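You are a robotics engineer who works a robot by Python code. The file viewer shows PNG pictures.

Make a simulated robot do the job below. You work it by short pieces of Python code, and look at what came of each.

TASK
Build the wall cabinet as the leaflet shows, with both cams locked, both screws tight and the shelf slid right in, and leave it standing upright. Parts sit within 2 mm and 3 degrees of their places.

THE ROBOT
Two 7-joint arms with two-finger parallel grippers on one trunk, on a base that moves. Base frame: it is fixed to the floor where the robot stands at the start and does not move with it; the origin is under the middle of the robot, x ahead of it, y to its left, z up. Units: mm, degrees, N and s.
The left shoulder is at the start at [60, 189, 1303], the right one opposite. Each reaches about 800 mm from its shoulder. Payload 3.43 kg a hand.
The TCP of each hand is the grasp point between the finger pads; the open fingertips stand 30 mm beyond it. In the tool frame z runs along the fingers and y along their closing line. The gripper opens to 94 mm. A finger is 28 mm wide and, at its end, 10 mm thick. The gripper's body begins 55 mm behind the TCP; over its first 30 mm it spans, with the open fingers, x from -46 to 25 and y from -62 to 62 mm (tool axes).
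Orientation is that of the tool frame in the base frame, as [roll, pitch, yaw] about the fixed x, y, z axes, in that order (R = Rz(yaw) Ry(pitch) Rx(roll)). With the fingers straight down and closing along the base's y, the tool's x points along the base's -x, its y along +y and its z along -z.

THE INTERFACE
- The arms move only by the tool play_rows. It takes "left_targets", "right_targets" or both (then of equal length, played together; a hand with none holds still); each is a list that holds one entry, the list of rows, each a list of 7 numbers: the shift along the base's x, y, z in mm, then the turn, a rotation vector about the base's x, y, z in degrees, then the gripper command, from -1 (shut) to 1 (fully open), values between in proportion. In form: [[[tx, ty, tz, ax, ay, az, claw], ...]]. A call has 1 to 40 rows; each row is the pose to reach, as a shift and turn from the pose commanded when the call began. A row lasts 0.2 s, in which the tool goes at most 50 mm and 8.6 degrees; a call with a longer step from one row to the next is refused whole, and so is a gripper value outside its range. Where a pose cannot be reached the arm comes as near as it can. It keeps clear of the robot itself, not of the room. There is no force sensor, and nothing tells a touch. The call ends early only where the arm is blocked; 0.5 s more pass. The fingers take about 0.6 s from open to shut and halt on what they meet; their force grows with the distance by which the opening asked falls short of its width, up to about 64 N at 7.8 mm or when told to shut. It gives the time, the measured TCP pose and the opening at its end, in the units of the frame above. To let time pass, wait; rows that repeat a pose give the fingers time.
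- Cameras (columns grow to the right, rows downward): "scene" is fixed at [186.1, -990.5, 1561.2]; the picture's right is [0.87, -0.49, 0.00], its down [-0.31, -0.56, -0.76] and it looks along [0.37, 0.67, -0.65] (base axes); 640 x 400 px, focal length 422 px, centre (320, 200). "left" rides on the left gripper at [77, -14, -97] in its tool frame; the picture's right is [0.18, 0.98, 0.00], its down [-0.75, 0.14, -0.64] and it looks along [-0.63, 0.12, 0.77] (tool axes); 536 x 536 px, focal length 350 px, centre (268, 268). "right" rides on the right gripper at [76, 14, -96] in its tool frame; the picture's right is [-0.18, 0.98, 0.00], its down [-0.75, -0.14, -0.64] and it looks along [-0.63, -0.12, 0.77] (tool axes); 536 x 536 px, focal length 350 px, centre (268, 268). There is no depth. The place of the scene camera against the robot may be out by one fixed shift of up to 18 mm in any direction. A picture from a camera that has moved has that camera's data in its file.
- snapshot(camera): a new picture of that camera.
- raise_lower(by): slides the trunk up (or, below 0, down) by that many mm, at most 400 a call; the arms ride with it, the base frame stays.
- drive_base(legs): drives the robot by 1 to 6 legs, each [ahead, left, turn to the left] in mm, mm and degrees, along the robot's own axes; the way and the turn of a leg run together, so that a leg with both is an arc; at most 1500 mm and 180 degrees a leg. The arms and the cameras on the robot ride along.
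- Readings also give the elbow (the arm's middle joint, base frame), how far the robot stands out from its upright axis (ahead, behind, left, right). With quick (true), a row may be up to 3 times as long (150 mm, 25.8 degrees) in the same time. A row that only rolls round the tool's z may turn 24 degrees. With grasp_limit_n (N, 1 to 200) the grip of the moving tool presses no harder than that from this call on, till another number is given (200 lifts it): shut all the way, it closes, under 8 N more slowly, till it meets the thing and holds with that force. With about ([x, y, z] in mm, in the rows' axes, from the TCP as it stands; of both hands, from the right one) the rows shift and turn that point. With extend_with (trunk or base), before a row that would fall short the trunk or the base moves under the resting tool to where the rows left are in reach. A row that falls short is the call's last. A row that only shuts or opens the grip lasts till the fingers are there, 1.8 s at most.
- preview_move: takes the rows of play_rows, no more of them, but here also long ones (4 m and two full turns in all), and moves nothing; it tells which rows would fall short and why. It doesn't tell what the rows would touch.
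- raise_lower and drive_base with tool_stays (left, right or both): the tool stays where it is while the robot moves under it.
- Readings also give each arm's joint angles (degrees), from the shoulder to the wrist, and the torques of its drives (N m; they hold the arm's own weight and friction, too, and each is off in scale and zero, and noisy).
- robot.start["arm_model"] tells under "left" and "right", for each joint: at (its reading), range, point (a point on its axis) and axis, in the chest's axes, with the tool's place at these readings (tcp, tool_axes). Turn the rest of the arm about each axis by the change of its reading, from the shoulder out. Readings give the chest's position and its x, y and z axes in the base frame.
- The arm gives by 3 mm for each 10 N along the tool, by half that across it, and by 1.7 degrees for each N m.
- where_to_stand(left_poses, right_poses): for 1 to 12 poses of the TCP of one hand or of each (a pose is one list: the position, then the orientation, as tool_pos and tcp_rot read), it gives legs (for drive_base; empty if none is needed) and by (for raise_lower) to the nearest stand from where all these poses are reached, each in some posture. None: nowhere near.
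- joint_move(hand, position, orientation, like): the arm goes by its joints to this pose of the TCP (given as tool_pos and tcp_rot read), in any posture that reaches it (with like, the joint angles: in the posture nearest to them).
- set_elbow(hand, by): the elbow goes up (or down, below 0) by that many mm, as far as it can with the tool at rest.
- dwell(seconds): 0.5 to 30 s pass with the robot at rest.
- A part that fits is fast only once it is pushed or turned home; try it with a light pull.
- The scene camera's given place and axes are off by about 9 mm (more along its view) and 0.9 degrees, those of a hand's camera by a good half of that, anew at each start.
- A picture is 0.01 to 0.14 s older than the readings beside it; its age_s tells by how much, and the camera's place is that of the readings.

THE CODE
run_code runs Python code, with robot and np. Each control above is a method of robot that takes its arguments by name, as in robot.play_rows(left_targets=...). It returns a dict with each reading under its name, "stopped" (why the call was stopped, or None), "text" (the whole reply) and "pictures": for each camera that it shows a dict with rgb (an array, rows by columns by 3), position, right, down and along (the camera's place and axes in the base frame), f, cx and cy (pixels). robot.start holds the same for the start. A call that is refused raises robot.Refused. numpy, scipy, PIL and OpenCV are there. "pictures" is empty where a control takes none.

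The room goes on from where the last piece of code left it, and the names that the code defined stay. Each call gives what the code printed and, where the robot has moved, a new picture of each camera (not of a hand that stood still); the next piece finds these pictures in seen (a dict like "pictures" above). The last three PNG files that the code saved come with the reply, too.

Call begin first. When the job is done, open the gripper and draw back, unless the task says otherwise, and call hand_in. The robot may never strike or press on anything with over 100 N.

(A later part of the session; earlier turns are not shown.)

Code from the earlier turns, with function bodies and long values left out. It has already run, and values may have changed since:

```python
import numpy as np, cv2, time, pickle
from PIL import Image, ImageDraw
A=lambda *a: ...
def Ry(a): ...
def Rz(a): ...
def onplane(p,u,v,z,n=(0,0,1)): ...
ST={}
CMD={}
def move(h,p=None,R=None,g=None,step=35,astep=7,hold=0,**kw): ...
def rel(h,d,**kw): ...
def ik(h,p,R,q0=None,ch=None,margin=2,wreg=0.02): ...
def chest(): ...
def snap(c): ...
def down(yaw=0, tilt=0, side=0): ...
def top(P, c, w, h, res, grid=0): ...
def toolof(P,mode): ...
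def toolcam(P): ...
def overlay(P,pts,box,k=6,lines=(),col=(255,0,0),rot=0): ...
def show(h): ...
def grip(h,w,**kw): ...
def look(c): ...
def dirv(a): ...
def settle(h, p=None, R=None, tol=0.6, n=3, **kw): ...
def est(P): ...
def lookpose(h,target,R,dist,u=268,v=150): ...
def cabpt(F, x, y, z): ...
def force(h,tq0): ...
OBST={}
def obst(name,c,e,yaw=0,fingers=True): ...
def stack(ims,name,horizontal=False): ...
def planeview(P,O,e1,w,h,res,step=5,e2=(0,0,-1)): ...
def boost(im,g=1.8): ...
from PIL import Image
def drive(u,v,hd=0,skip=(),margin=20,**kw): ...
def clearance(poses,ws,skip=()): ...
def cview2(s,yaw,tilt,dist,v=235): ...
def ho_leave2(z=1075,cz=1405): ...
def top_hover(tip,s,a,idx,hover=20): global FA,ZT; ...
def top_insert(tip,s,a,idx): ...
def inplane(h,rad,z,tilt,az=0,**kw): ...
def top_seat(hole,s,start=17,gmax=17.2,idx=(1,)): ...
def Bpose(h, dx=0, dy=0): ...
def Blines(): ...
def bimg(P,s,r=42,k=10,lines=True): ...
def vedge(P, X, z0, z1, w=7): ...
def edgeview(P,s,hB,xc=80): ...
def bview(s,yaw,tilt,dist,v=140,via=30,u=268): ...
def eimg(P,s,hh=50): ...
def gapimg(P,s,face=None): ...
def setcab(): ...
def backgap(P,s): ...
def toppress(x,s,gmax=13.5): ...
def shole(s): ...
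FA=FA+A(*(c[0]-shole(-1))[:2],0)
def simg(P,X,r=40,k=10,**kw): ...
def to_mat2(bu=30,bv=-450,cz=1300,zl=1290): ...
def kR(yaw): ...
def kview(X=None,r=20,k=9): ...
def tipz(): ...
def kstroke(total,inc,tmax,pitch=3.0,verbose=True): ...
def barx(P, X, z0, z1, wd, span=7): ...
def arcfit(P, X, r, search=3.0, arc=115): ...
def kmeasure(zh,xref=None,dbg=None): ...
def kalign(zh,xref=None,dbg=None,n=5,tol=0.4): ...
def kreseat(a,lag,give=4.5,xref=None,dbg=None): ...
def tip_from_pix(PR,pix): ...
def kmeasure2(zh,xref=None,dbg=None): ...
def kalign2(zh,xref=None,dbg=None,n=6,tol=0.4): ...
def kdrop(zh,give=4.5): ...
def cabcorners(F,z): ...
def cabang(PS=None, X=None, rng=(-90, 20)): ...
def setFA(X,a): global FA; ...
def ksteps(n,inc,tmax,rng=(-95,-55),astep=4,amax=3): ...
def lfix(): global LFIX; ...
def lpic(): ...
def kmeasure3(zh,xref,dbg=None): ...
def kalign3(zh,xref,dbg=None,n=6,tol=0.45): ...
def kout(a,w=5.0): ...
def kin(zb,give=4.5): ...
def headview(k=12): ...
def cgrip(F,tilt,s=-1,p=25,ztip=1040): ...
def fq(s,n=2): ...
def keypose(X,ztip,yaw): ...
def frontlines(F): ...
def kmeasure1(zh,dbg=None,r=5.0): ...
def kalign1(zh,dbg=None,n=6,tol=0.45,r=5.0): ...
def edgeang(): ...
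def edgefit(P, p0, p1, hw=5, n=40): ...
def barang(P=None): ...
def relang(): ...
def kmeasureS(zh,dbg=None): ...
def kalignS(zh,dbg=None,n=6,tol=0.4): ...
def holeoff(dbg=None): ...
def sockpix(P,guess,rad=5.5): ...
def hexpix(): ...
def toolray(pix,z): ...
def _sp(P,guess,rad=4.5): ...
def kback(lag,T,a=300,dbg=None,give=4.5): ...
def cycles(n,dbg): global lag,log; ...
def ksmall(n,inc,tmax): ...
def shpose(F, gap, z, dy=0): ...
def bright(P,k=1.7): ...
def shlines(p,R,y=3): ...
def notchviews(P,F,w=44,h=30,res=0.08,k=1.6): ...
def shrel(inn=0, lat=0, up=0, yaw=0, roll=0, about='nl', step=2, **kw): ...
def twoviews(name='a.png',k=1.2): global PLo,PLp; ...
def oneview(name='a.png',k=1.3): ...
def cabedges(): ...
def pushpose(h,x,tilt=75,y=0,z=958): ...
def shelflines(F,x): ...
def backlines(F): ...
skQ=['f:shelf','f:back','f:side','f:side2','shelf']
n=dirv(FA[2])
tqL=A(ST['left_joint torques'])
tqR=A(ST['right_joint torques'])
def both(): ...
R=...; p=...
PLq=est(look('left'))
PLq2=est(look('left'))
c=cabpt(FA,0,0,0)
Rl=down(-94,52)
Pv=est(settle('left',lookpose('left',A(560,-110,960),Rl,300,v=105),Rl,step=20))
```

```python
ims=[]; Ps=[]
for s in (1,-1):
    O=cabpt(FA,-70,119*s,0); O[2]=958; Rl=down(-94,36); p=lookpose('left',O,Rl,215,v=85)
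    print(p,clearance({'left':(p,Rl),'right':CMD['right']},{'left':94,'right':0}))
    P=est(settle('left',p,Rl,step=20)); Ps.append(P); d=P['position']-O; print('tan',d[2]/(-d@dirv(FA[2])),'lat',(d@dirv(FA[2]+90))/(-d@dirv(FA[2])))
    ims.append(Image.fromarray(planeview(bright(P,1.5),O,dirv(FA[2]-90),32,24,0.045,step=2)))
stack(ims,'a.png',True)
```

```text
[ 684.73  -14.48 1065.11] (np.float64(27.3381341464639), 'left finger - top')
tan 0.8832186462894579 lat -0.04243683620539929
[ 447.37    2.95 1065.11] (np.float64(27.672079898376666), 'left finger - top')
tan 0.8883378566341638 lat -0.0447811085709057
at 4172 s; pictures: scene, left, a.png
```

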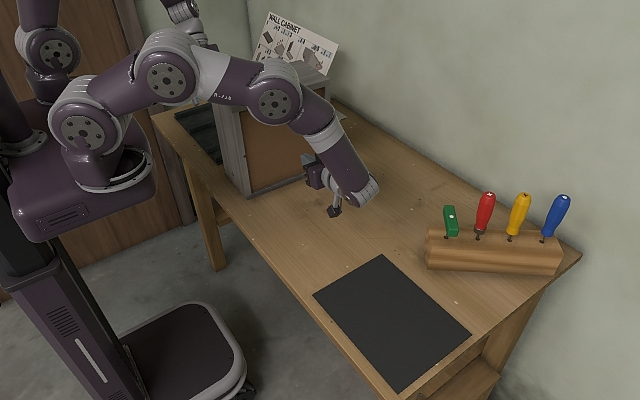

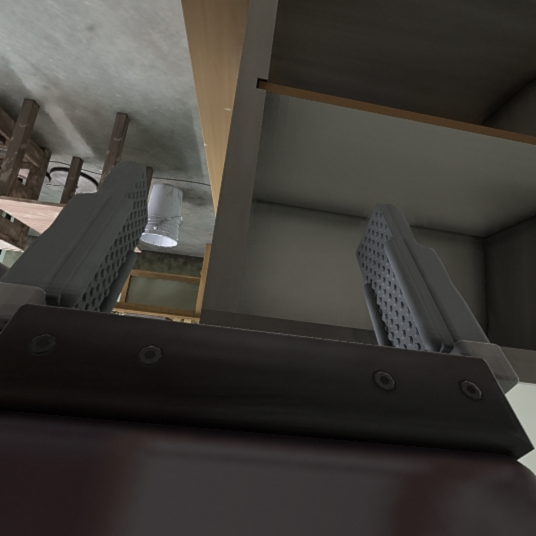

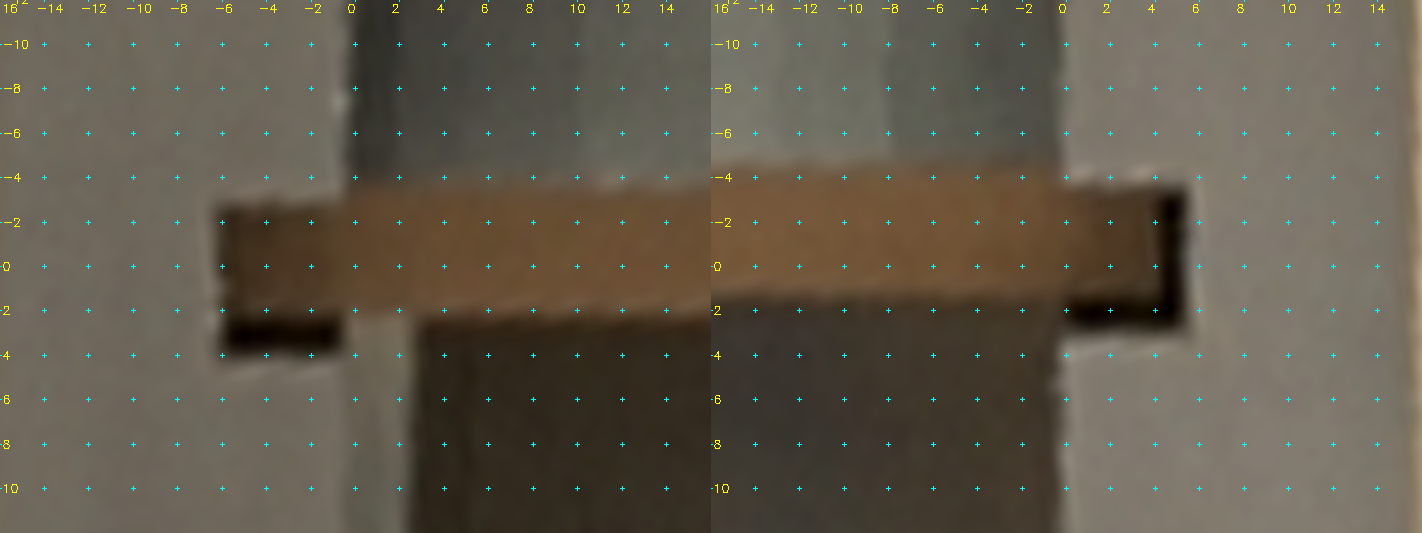

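```python
def pinchpose(x,sgn,y=0,z=958.0):
    R=Rz(FA[2])@Ry(-90)@down(90*sgn); t=cabpt(FA,x,y,0); t[2]=z; return t-R[:,2]*30,R
for sgn in (1,-1):
    p,R=pinchpose(-52,sgn); r=ik('left',p,R,A(15,70,20,55,-110,-95,30+90*-sgn),chest()); print(sgn,R[:,0].round(2),np.round(r[0]),round(r[1],2),clearance({'left':(p,R),'right':CMD['right']},{'left':16,'right':0},['f:shelf']))
print(onplane(Ps[0],268,85,958))
# shelf height in the left arm's frame, from the low and the steep view
print(PLq['position'],Ps[0]['position'])
a=notchviews(PLq,FA,k=1.4,w=30,h=24,res=0.05)[0]; b=notchviews(Ps[0],FA,k=1.4,w=30,h=24,res=0.05)[0]; stack([a,b],'a.png',True)
```

```text
1 [-1.    0.07 -0.  ] [   9.  127.  -24.    4.  -96. -108. -170.] 83.35 (np.float64(55.90586501813959), 'right camera - table')
-1 [ 1.   -0.07 -0.  ] [  11.   75.   57.    4. -101. -100.  -48.] 0.02 (np.float64(44.453382132403526), 'left camera - leaflet1')
[680.12 -51.62 958.  ]
[562.24 108.6  915.72] [ 684.41  110.36 1101.  ]
at 4172 s; pictures: a.png
```

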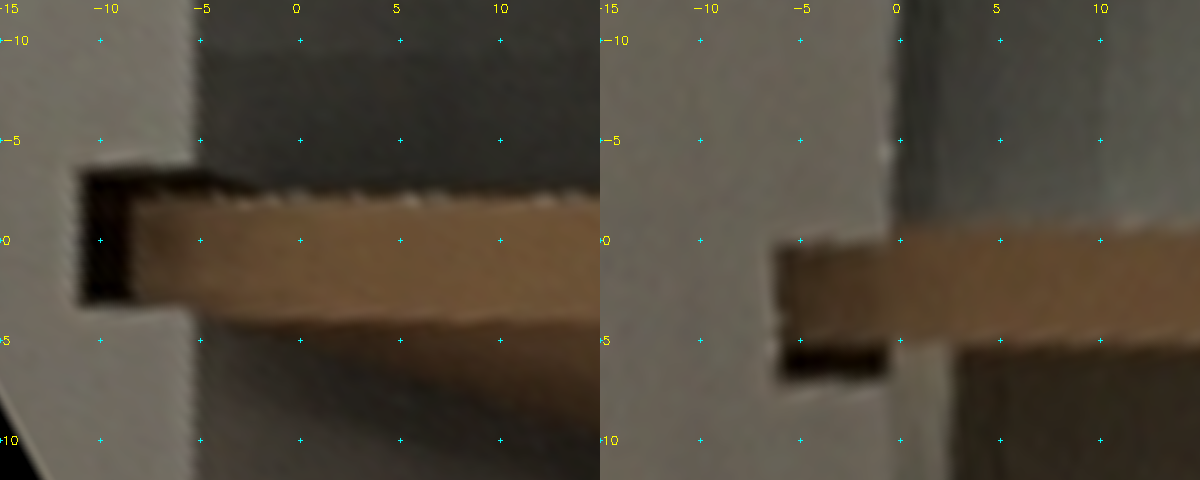

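```python
def pinchpose(x,y=-10,z=959.0,yaw=-72):
    R=Rz(yaw)@Ry(-90)@down(-90); t=cabpt(FA,x,y,0); t[2]=z; return t-R[:,2]*30,R
p,R=pinchpose(-135); r=ik('left',p,R,A(15,70,20,55,-90,-95,-50),chest()); print(np.round(r[0]),r[1])
move('left',A(480,90,1060),down(-75,65),step=20,quiet=True); grip('left',18)
move('left',p+A(-20,10,30),R,step=15,astep=6); move('left',p,R,step=12,quiet=True)
P=est(settle('left',*pinchpose(-85),step=6,skip=['f:shelf'])); show('left')
Q=toolcam(P); stack([boost(planeview(Q,A(0,0,z),A(1,0,0),70,40,0.08,e2=(0,-1,0))) for z in (30,48)],'a.png',True)
```

```text
[ 24.  68.  34.  65. -96. -91. -77.] 0.003915724711143043
left t=4178.7 p [525.6  62.3 990. ] rpy [90.1  0.  18. ] w 18.1 | m-c [-0.6  1.1  1. ] [ 0.1  0.  -0. ] q [ 27  55  48  63 -99 -92 -77]
left t=4182.2 p [542.5   0.9 958.2] rpy [89.7 -0.1 18.1] w 18.1 | m-c [-0.  -0.2 -0.3] [-0.1 -0.1  0.1] q [ 18  61  48  59 -89 -90 -79]
at 4182 s; pictures: scene, left, a.png
```

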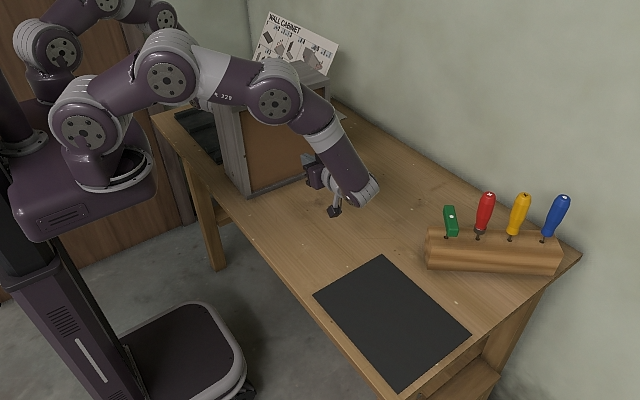

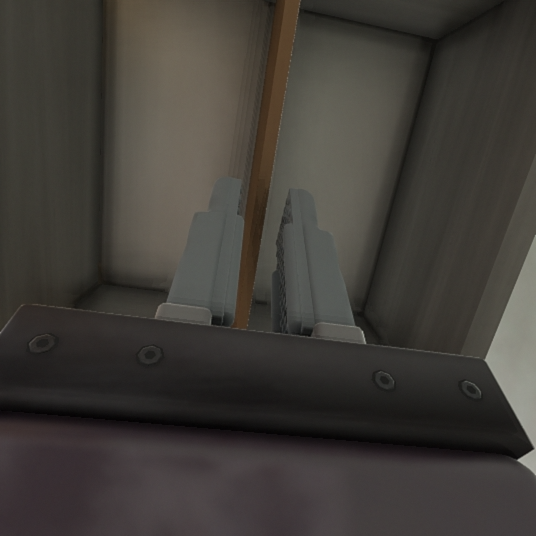

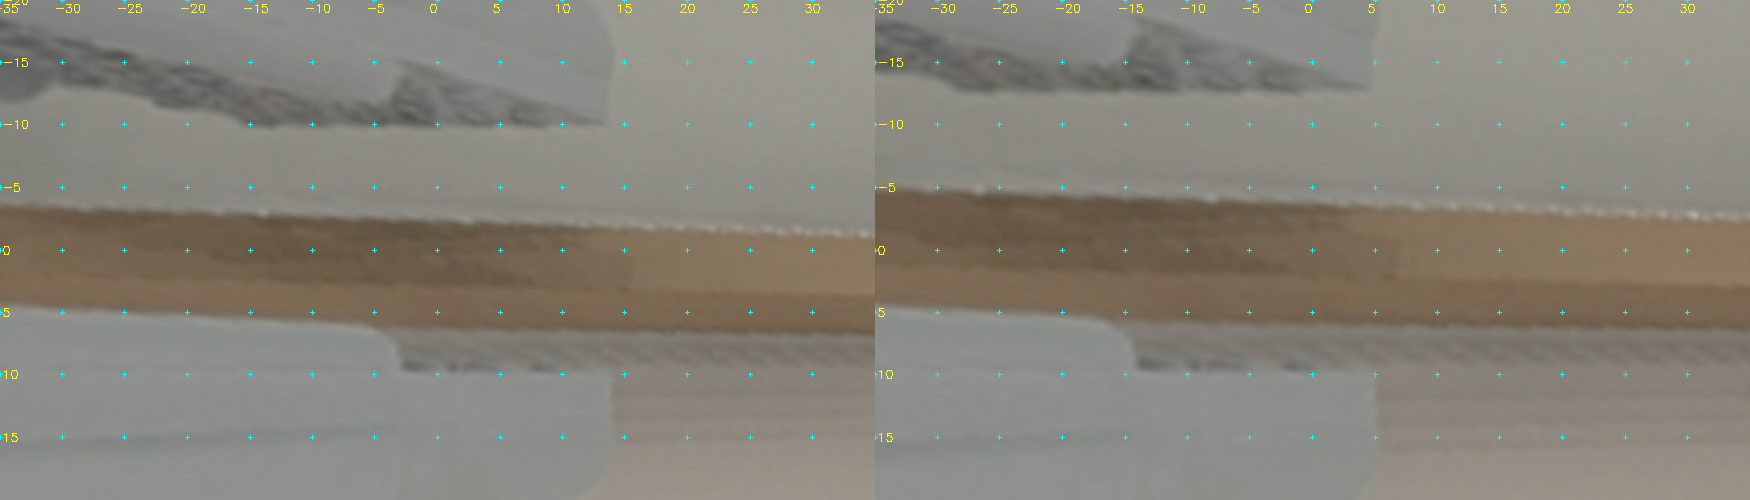

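```python
skU=['f:shelf','shelf']
rel('left',n*31+A(0,0,0.6),step=4,quiet=True,free=False,skip=skU)
Pa=est(look('left')); print(grip('left',0,grasp_limit_n=15,skip=skU)); Pb=est(look('left')); tq=A(ST['left_joint torques']); show('left')
rel('left',-n*3,step=1,quiet=True,free=False,skip=skU,tol=20); Pc=est(look('left')); show('left'); print(force('left',tq))
Pr=est(look('right'))
stack([overlay(bright(P,1.5),[],(200,0,536,400),k=1.8) for P in (Pa,Pb,Pc)],'a.png',True)
```

```text
5.6
left t=4185.2 p [538.9 -29.3 960.2] rpy [90.   0.  18.2] w 5.6 | m-c [-1.4  0.5  1.1] [0.1 0.1 0.1] q [ 13  59  50  61 -85 -89 -80]
left t=4185.9 p [538.7 -27.8 960.1] rpy [90.1  0.  18.2] w 5.6 | m-c [-1.8 -0.9  1. ] [0.2 0.2 0.1] q [ 13  59  50  61 -85 -89 -80]
[0.53 2.14 1.55]
at 4186 s; pictures: scene, left, a.png
```

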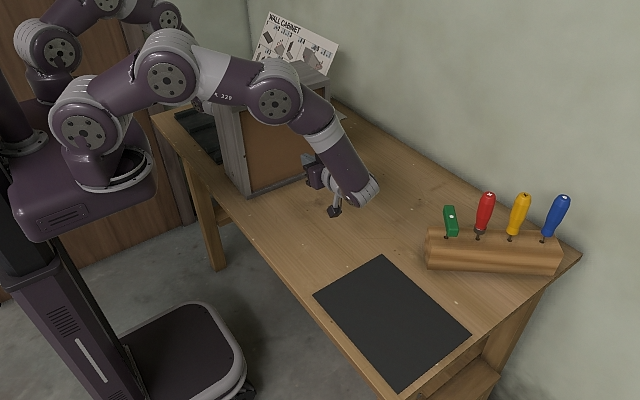

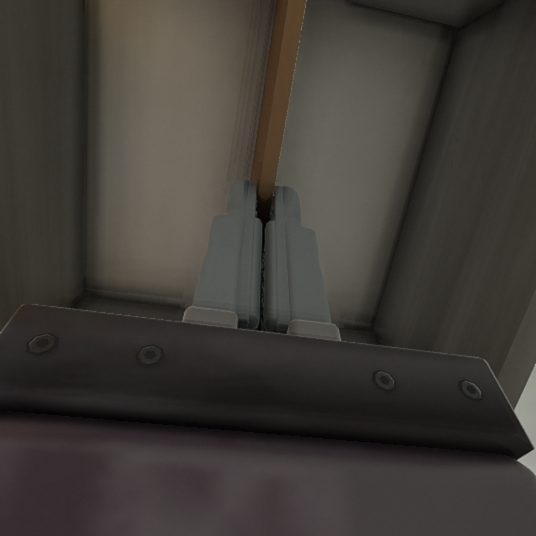

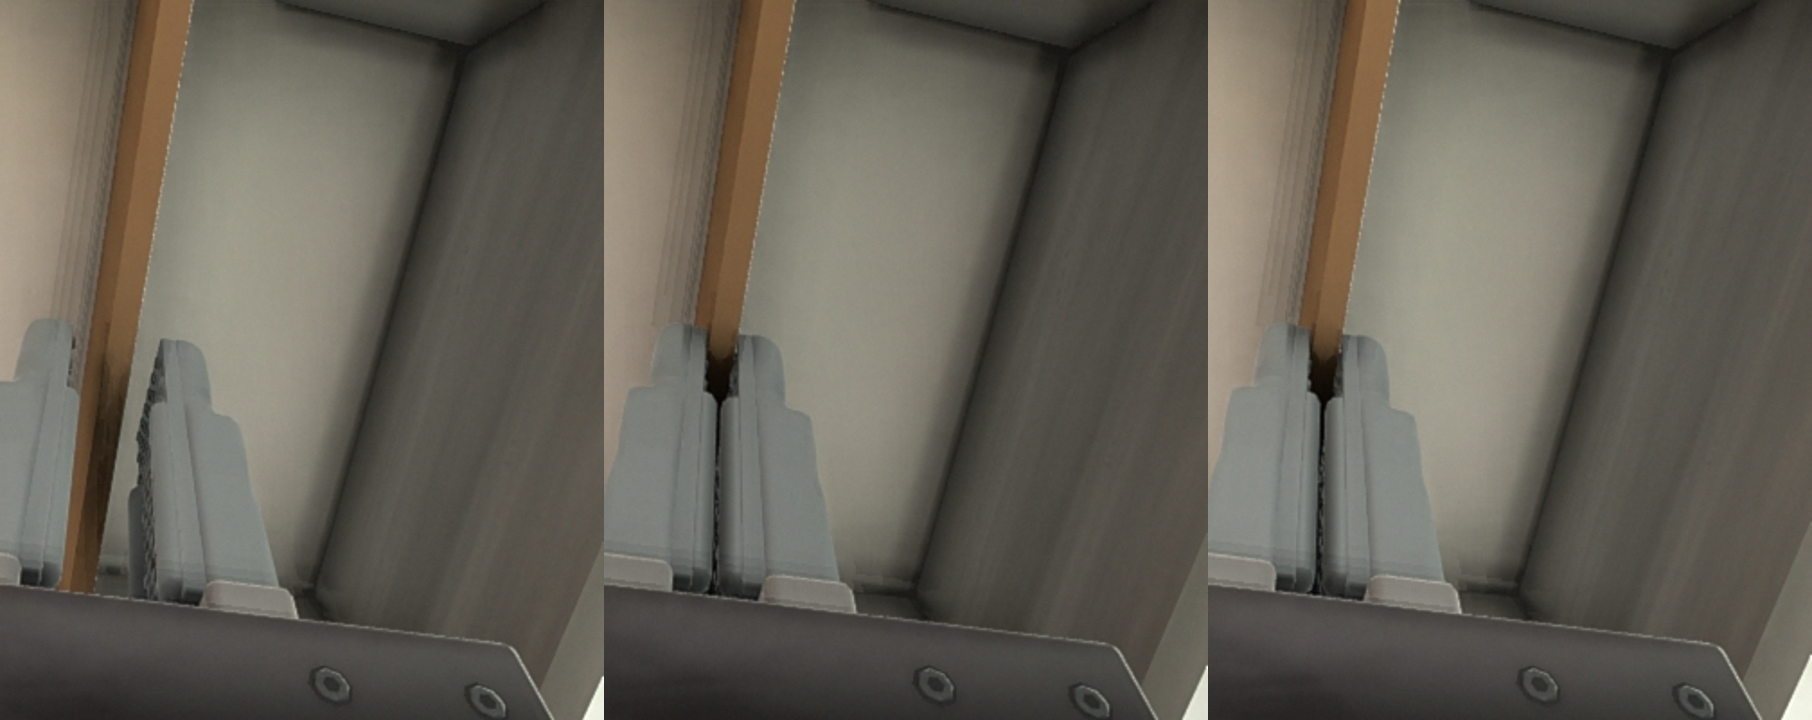

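```python
def topedge(P,ref=Pb):
    pts=edgefit(P,(532,272),(498,345),hw=9,n=30); ref_=dict(ref); W=np.array([onplane(ref_,*q,1085) for q in pts]); return float(np.median(W@n))
ea,eb,ec=topedge(Pa),topedge(Pb),topedge(Pc); print(ea,eb,ec,'pulled',ec-eb)
pts=edgefit(Pc,(532,272),(498,345),hw=9,n=30); im=Image.fromarray(bright(Pc,1.6)['rgb']).crop((470,240,536,380)).resize((66*7,140*7),Image.BICUBIC); d=ImageDraw.Draw(im)
for x,y in pts: d.ellipse([(x+.5-470)*7-2,(y+.5-240)*7-2,(x+.5-470)*7+2,(y+.5-240)*7+2],fill=(255,0,0))
im.save('a.png')
```

```text
3.9346302887949967 5.220237789498761 3.751595042547505 pulled -1.4686427469512555
at 4186 s; pictures: a.png
```

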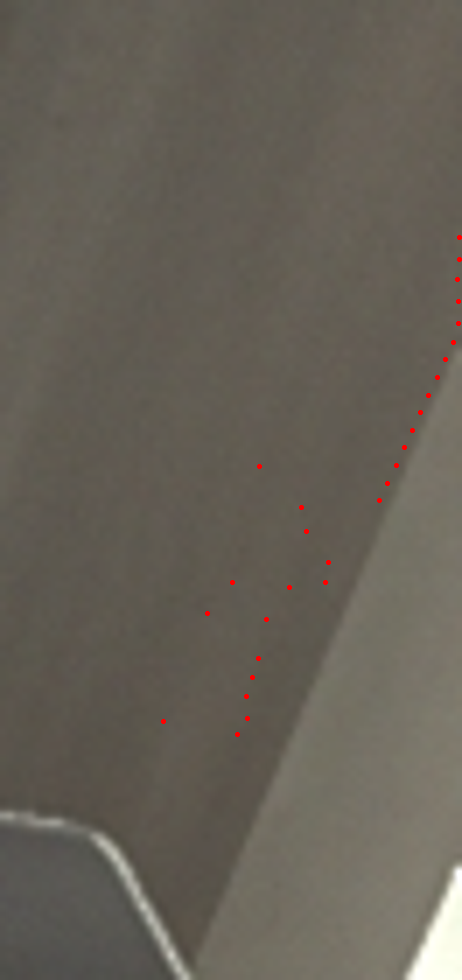

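```python
def topedge(P,ref=Pb):
    pts=edgefit(P,(528,308),(503,366),hw=5,n=30)+0.5; W=np.array([onplane(ref,*q,1085) for q in pts]); return float(np.median(W@n))
ea,eb,ec=topedge(Pa),topedge(Pb),topedge(Pc); print(ea,eb,ec,'pulled',ec-eb, topedge(look('left'))-eb)
print(Pb['position'], (cabpt(FA,-70,0,0)-Pb['position'])@n)
```

```text
-1.4578700303885617 -0.32293612179103437 0.9310561715276866 pulled 1.253992293318721 1.225489620474903
[583.6   92.25 950.49] 136.45687796718485
at 4186 s; pictures: none, as the robot has not moved
```

```python
for i in range(8):
    rel('left',n*0.6,step=0.6,quiet=True,free=False,skip=skU,tol=20); d=topedge(look('left'))-eb; print(i,'out by %.2f'%d)
    if d<0.7: break
show('left')
```

```text
0 out by 1.30
1 out by 1.31
2 out by 1.35
3 out by 0.57
left t=4187.3 p [539.6 -28.6 959.2] rpy [90.   0.  18.2] w 5.6 | m-c [-0.7  0.6  0.1] [0.1 0.1 0.1] q [ 13  60  50  61 -85 -89 -80]
at 4187 s; pictures: scene
```

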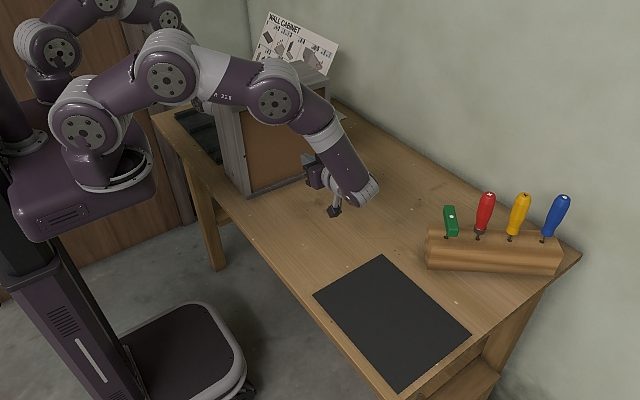

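```python
grip('left',12,skip=skU); grip('left',20,grasp_limit_n=200,skip=skU)
rel('left',-n*45,step=5,quiet=True,free=False,skip=skU); move('left',*pinchpose(-140),step=12,quiet=True)
move('left',A(490,90,1050),down(-80,62),step=15,astep=6,quiet=True); grip('left',94)
def mouths(name='a.png'):
    ims=[]
    for s in (-1,1):
        O=cabpt(FA,-70,119*s,0); O[2]=958; Rl=down(-94,36); p=lookpose('left',O,Rl,215,v=85)
        P=est(settle('left',p,Rl,step=20)); d=P['position']-O; print('tan',d[2]/(-d@dirv(FA[2])))
        ims.append(Image.fromarray(planeview(bright(P,1.5),O,dirv(FA[2]-90),32,24,0.045,step=2)))
    stack(ims[::-1],name,True)
mouths()
```

```text
tan 0.8882372228138985
tan 0.8807824974530427
at 4203 s; pictures: scene, left, a.png
```

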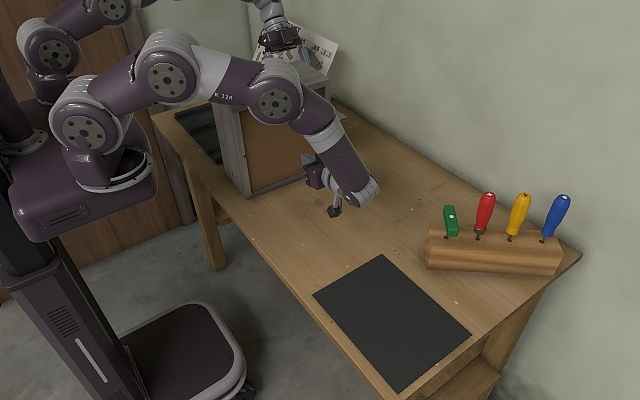

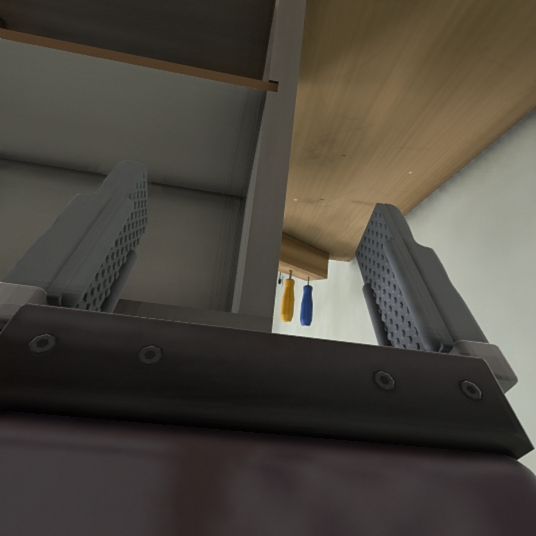

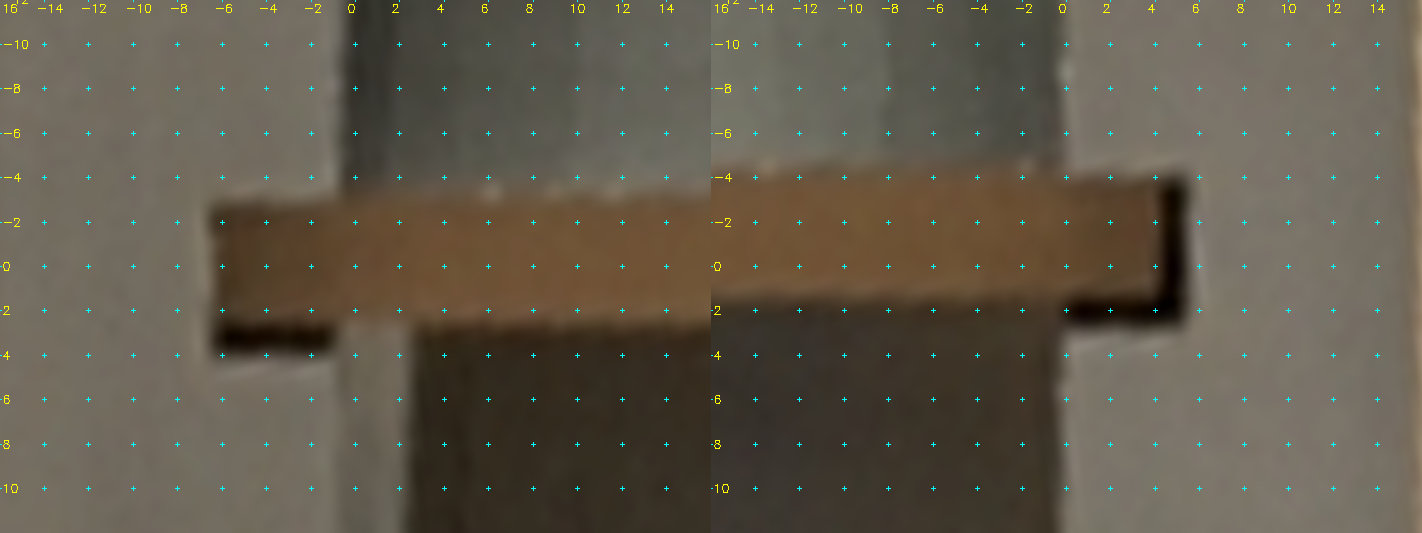

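```python
Rl=down(-88,60); Pv=est(settle('left',A(540,170,1040),Rl,step=20)); show('left')
i1=Image.fromarray(planeview(bright(Pv,1.6),cabpt(FA,-70,0,125),dirv(FA[2]-90),320,320,0.3,step=400))
Rl=down(-70,48); Pw=est(settle('left',A(500,120,1000),Rl,step=20))
i2=Image.fromarray(planeview(bright(Pw,1.8),cabpt(FA,-70,0,30),dirv(FA[2]-90),320,130,0.3,step=400))
stack([i1,i2],'a.png')
move('left',A(520,150,1080),down(-40,50),step=20,quiet=True); Pl=est(settle('left',A(560,150,1070),down(-10,50),step=20))
Image.fromarray(Pl['rgb']).rotate(180).resize((1340,1340),Image.LANCZOS).save('b.png')
```

```text
left t=4205.8 p [ 539.1  170.6 1039.4] rpy [179.7  60.   91.9] w 93.5 | m-c [-0.5  0.3 -0.3] [-0.  -0.1  0.1] q [  33   52   20   71 -131  -83   31]
at 4212 s; pictures: scene, left, a.png, b.png
```

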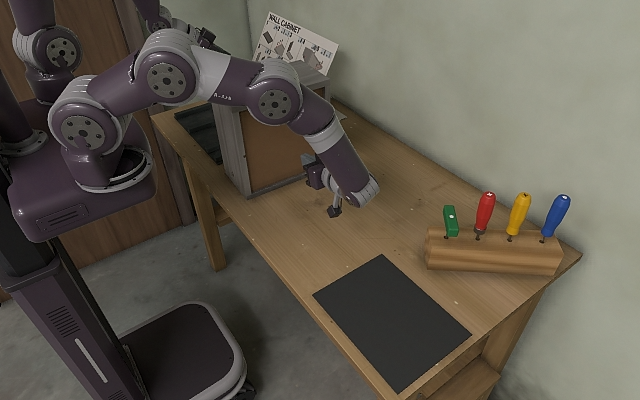

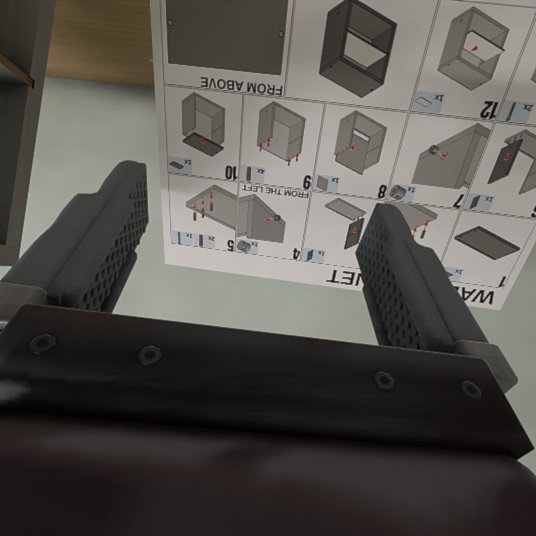

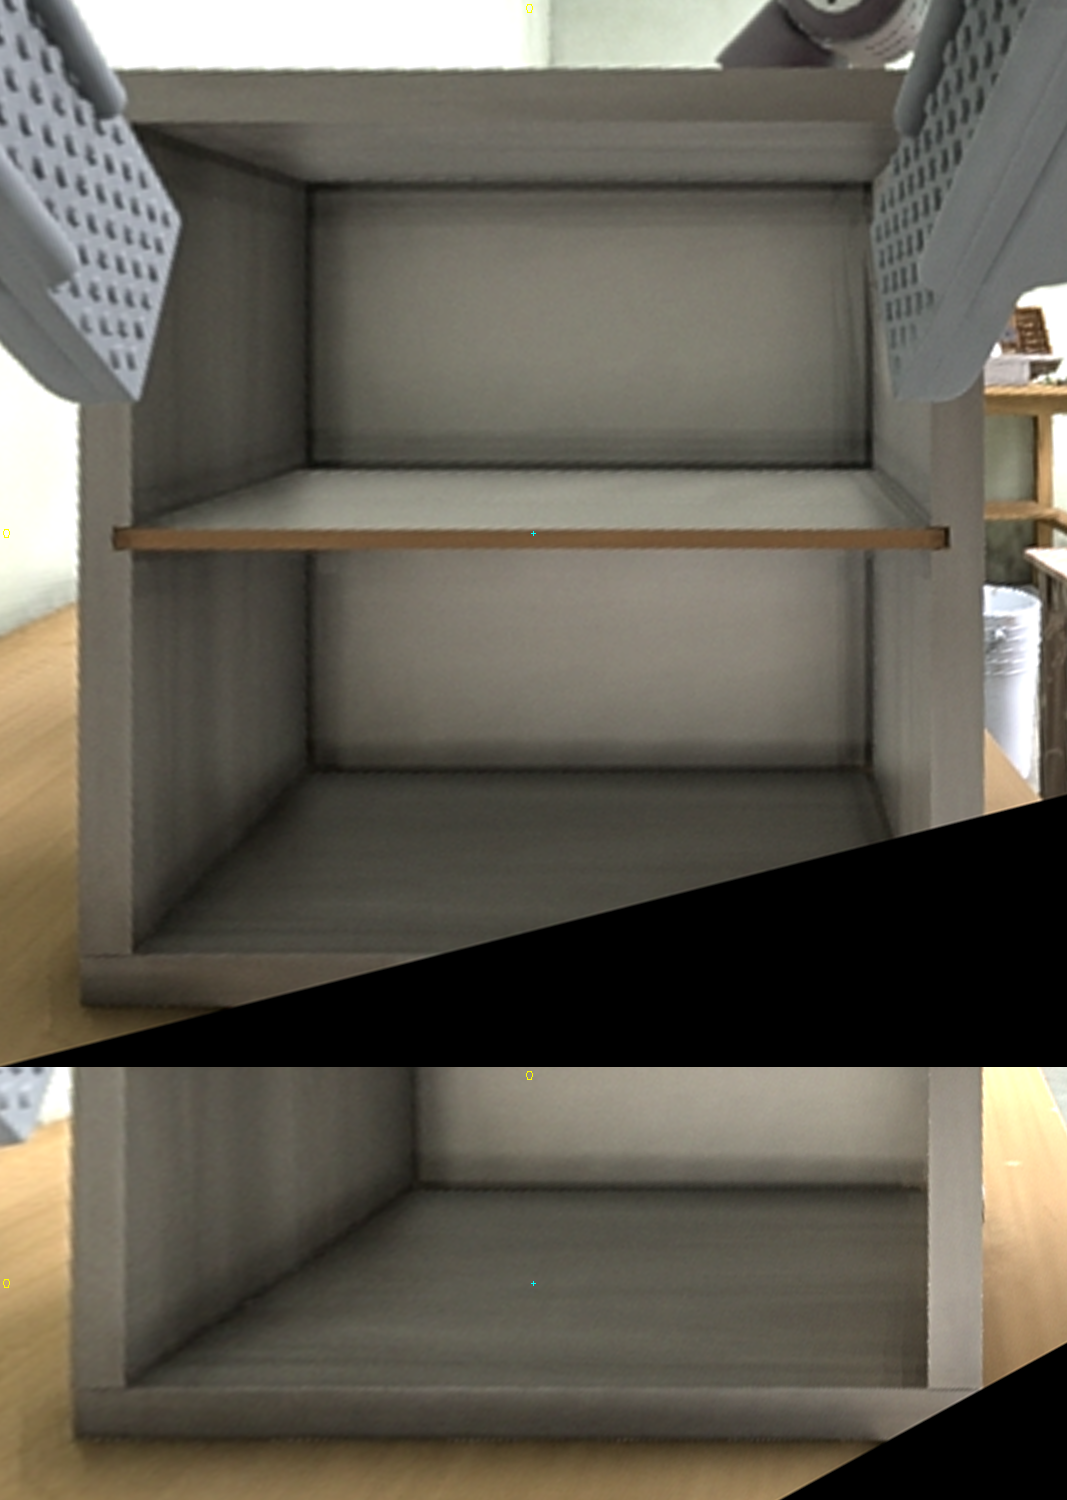

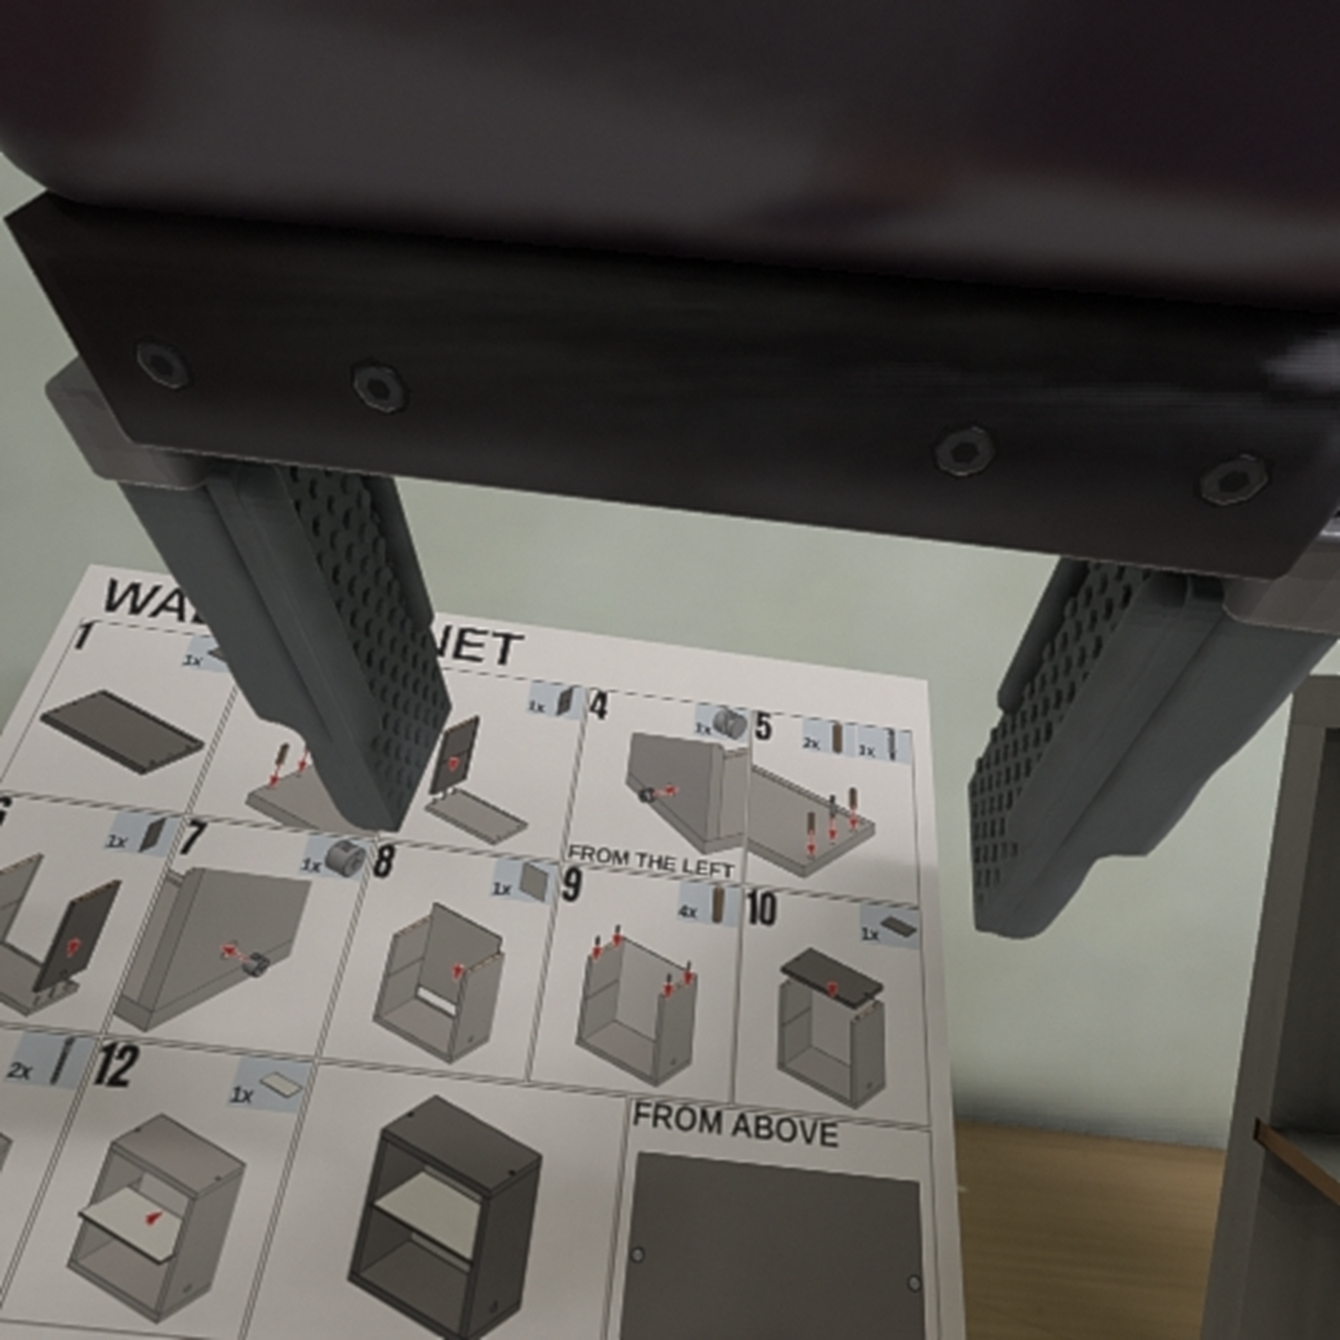

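```python
move('left',A(470,190,1130),down(-50,55),step=25,quiet=True)
move('right',A(500,-360,1060),down(60,62),step=20,quiet=True); grip('right',94)
drive(-170,-100,0); show('left'); show('right')
PS=snap('scene'); a=robot.start['pictures']['scene']['rgb']; b=PS['rgb']
stack([Image.fromarray(x).crop((130,0,620,400)).resize((980,800),Image.LANCZOS) for x in (a,b)],'a.png',True)
PRz=est(look('right')); PLz=est(look('left'))
stack([simg(P,cabpt(FA,0,-135,33),r=30,k=8).rotate(180) for P in (PRz,PLz)],'b.png',True)
```

```text
base [-164.34  -99.35    0.3 ] None stands out [496.0, 245.0, 480.0, 473.0]
left t=4218.5 p [ 235.3  192.1 1131.9] rpy [-179.7   55.1  130.5] w 93.5 | m-c [0. 0. 0.] [0. 0. 0.] q [  45   14   29  109 -112  -62   32]
right t=4218.5 p [ 267.8 -357.1 1060.7] rpy [ 179.6   61.9 -120.2] w 94.0 | m-c [0. 0. 0.] [0. 0. 0.] q [  39   24   45   89 -109  -68   24]
at 4218 s; pictures: scene, right, left, a.png, b.png
```

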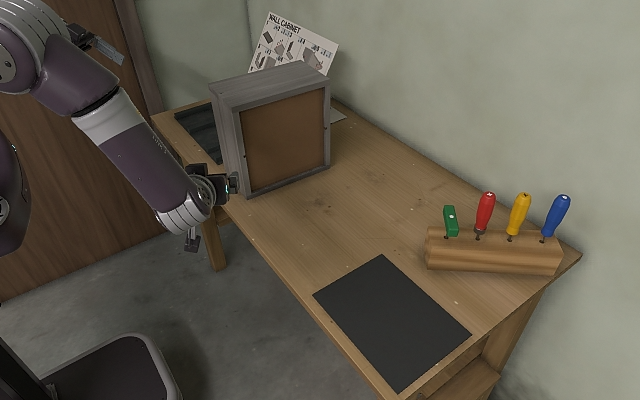

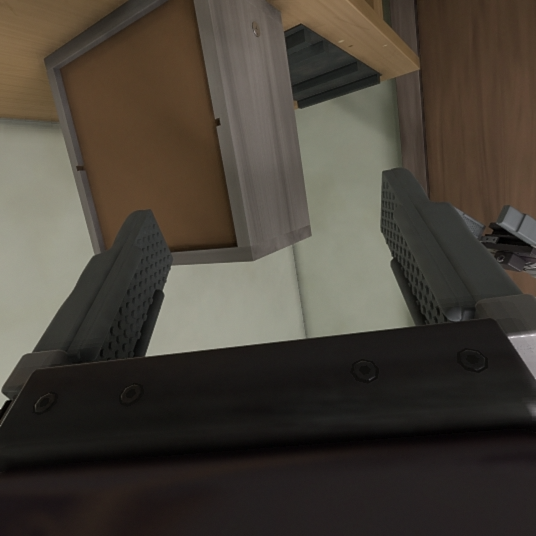

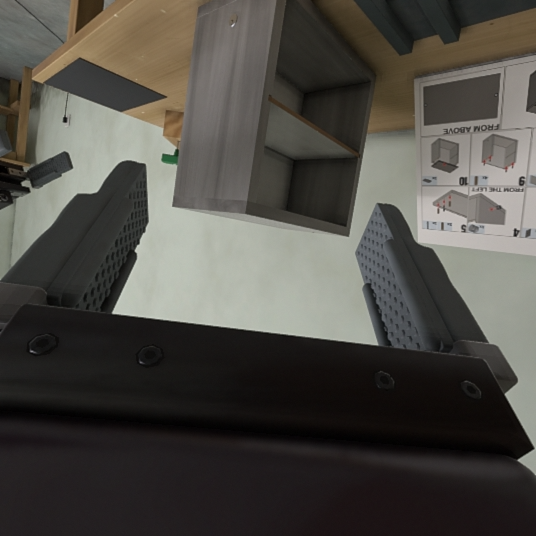

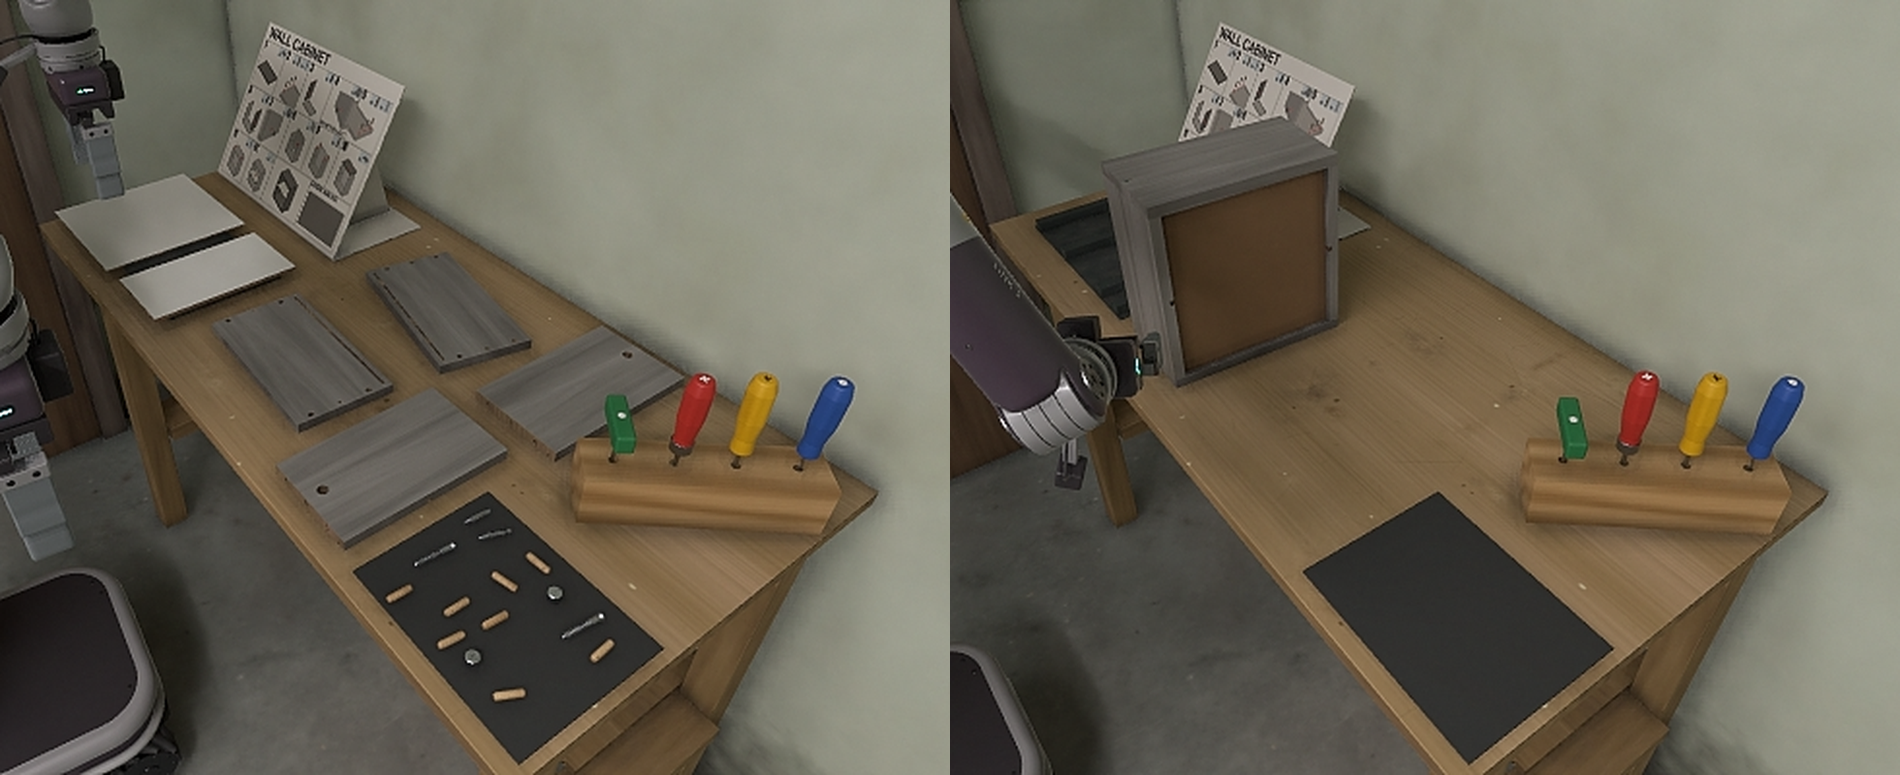

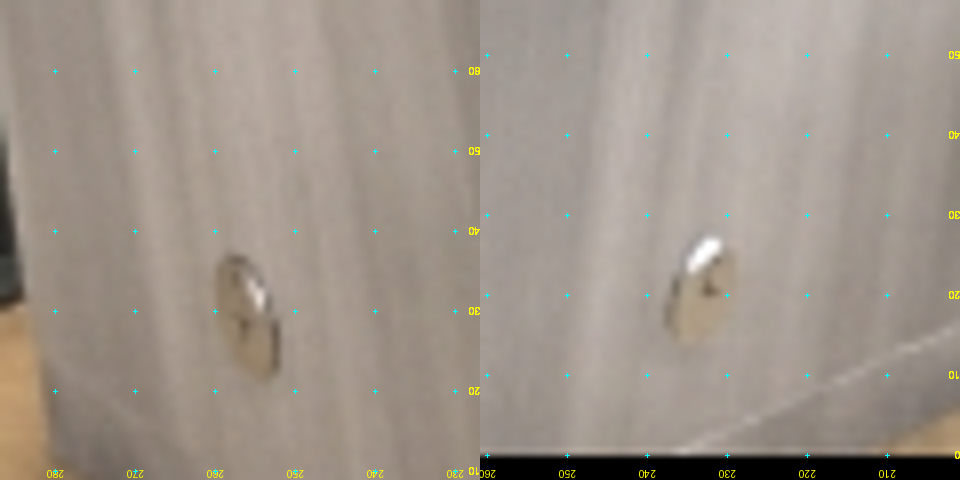

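Request:
hand_in()

```text
Handed in.
```

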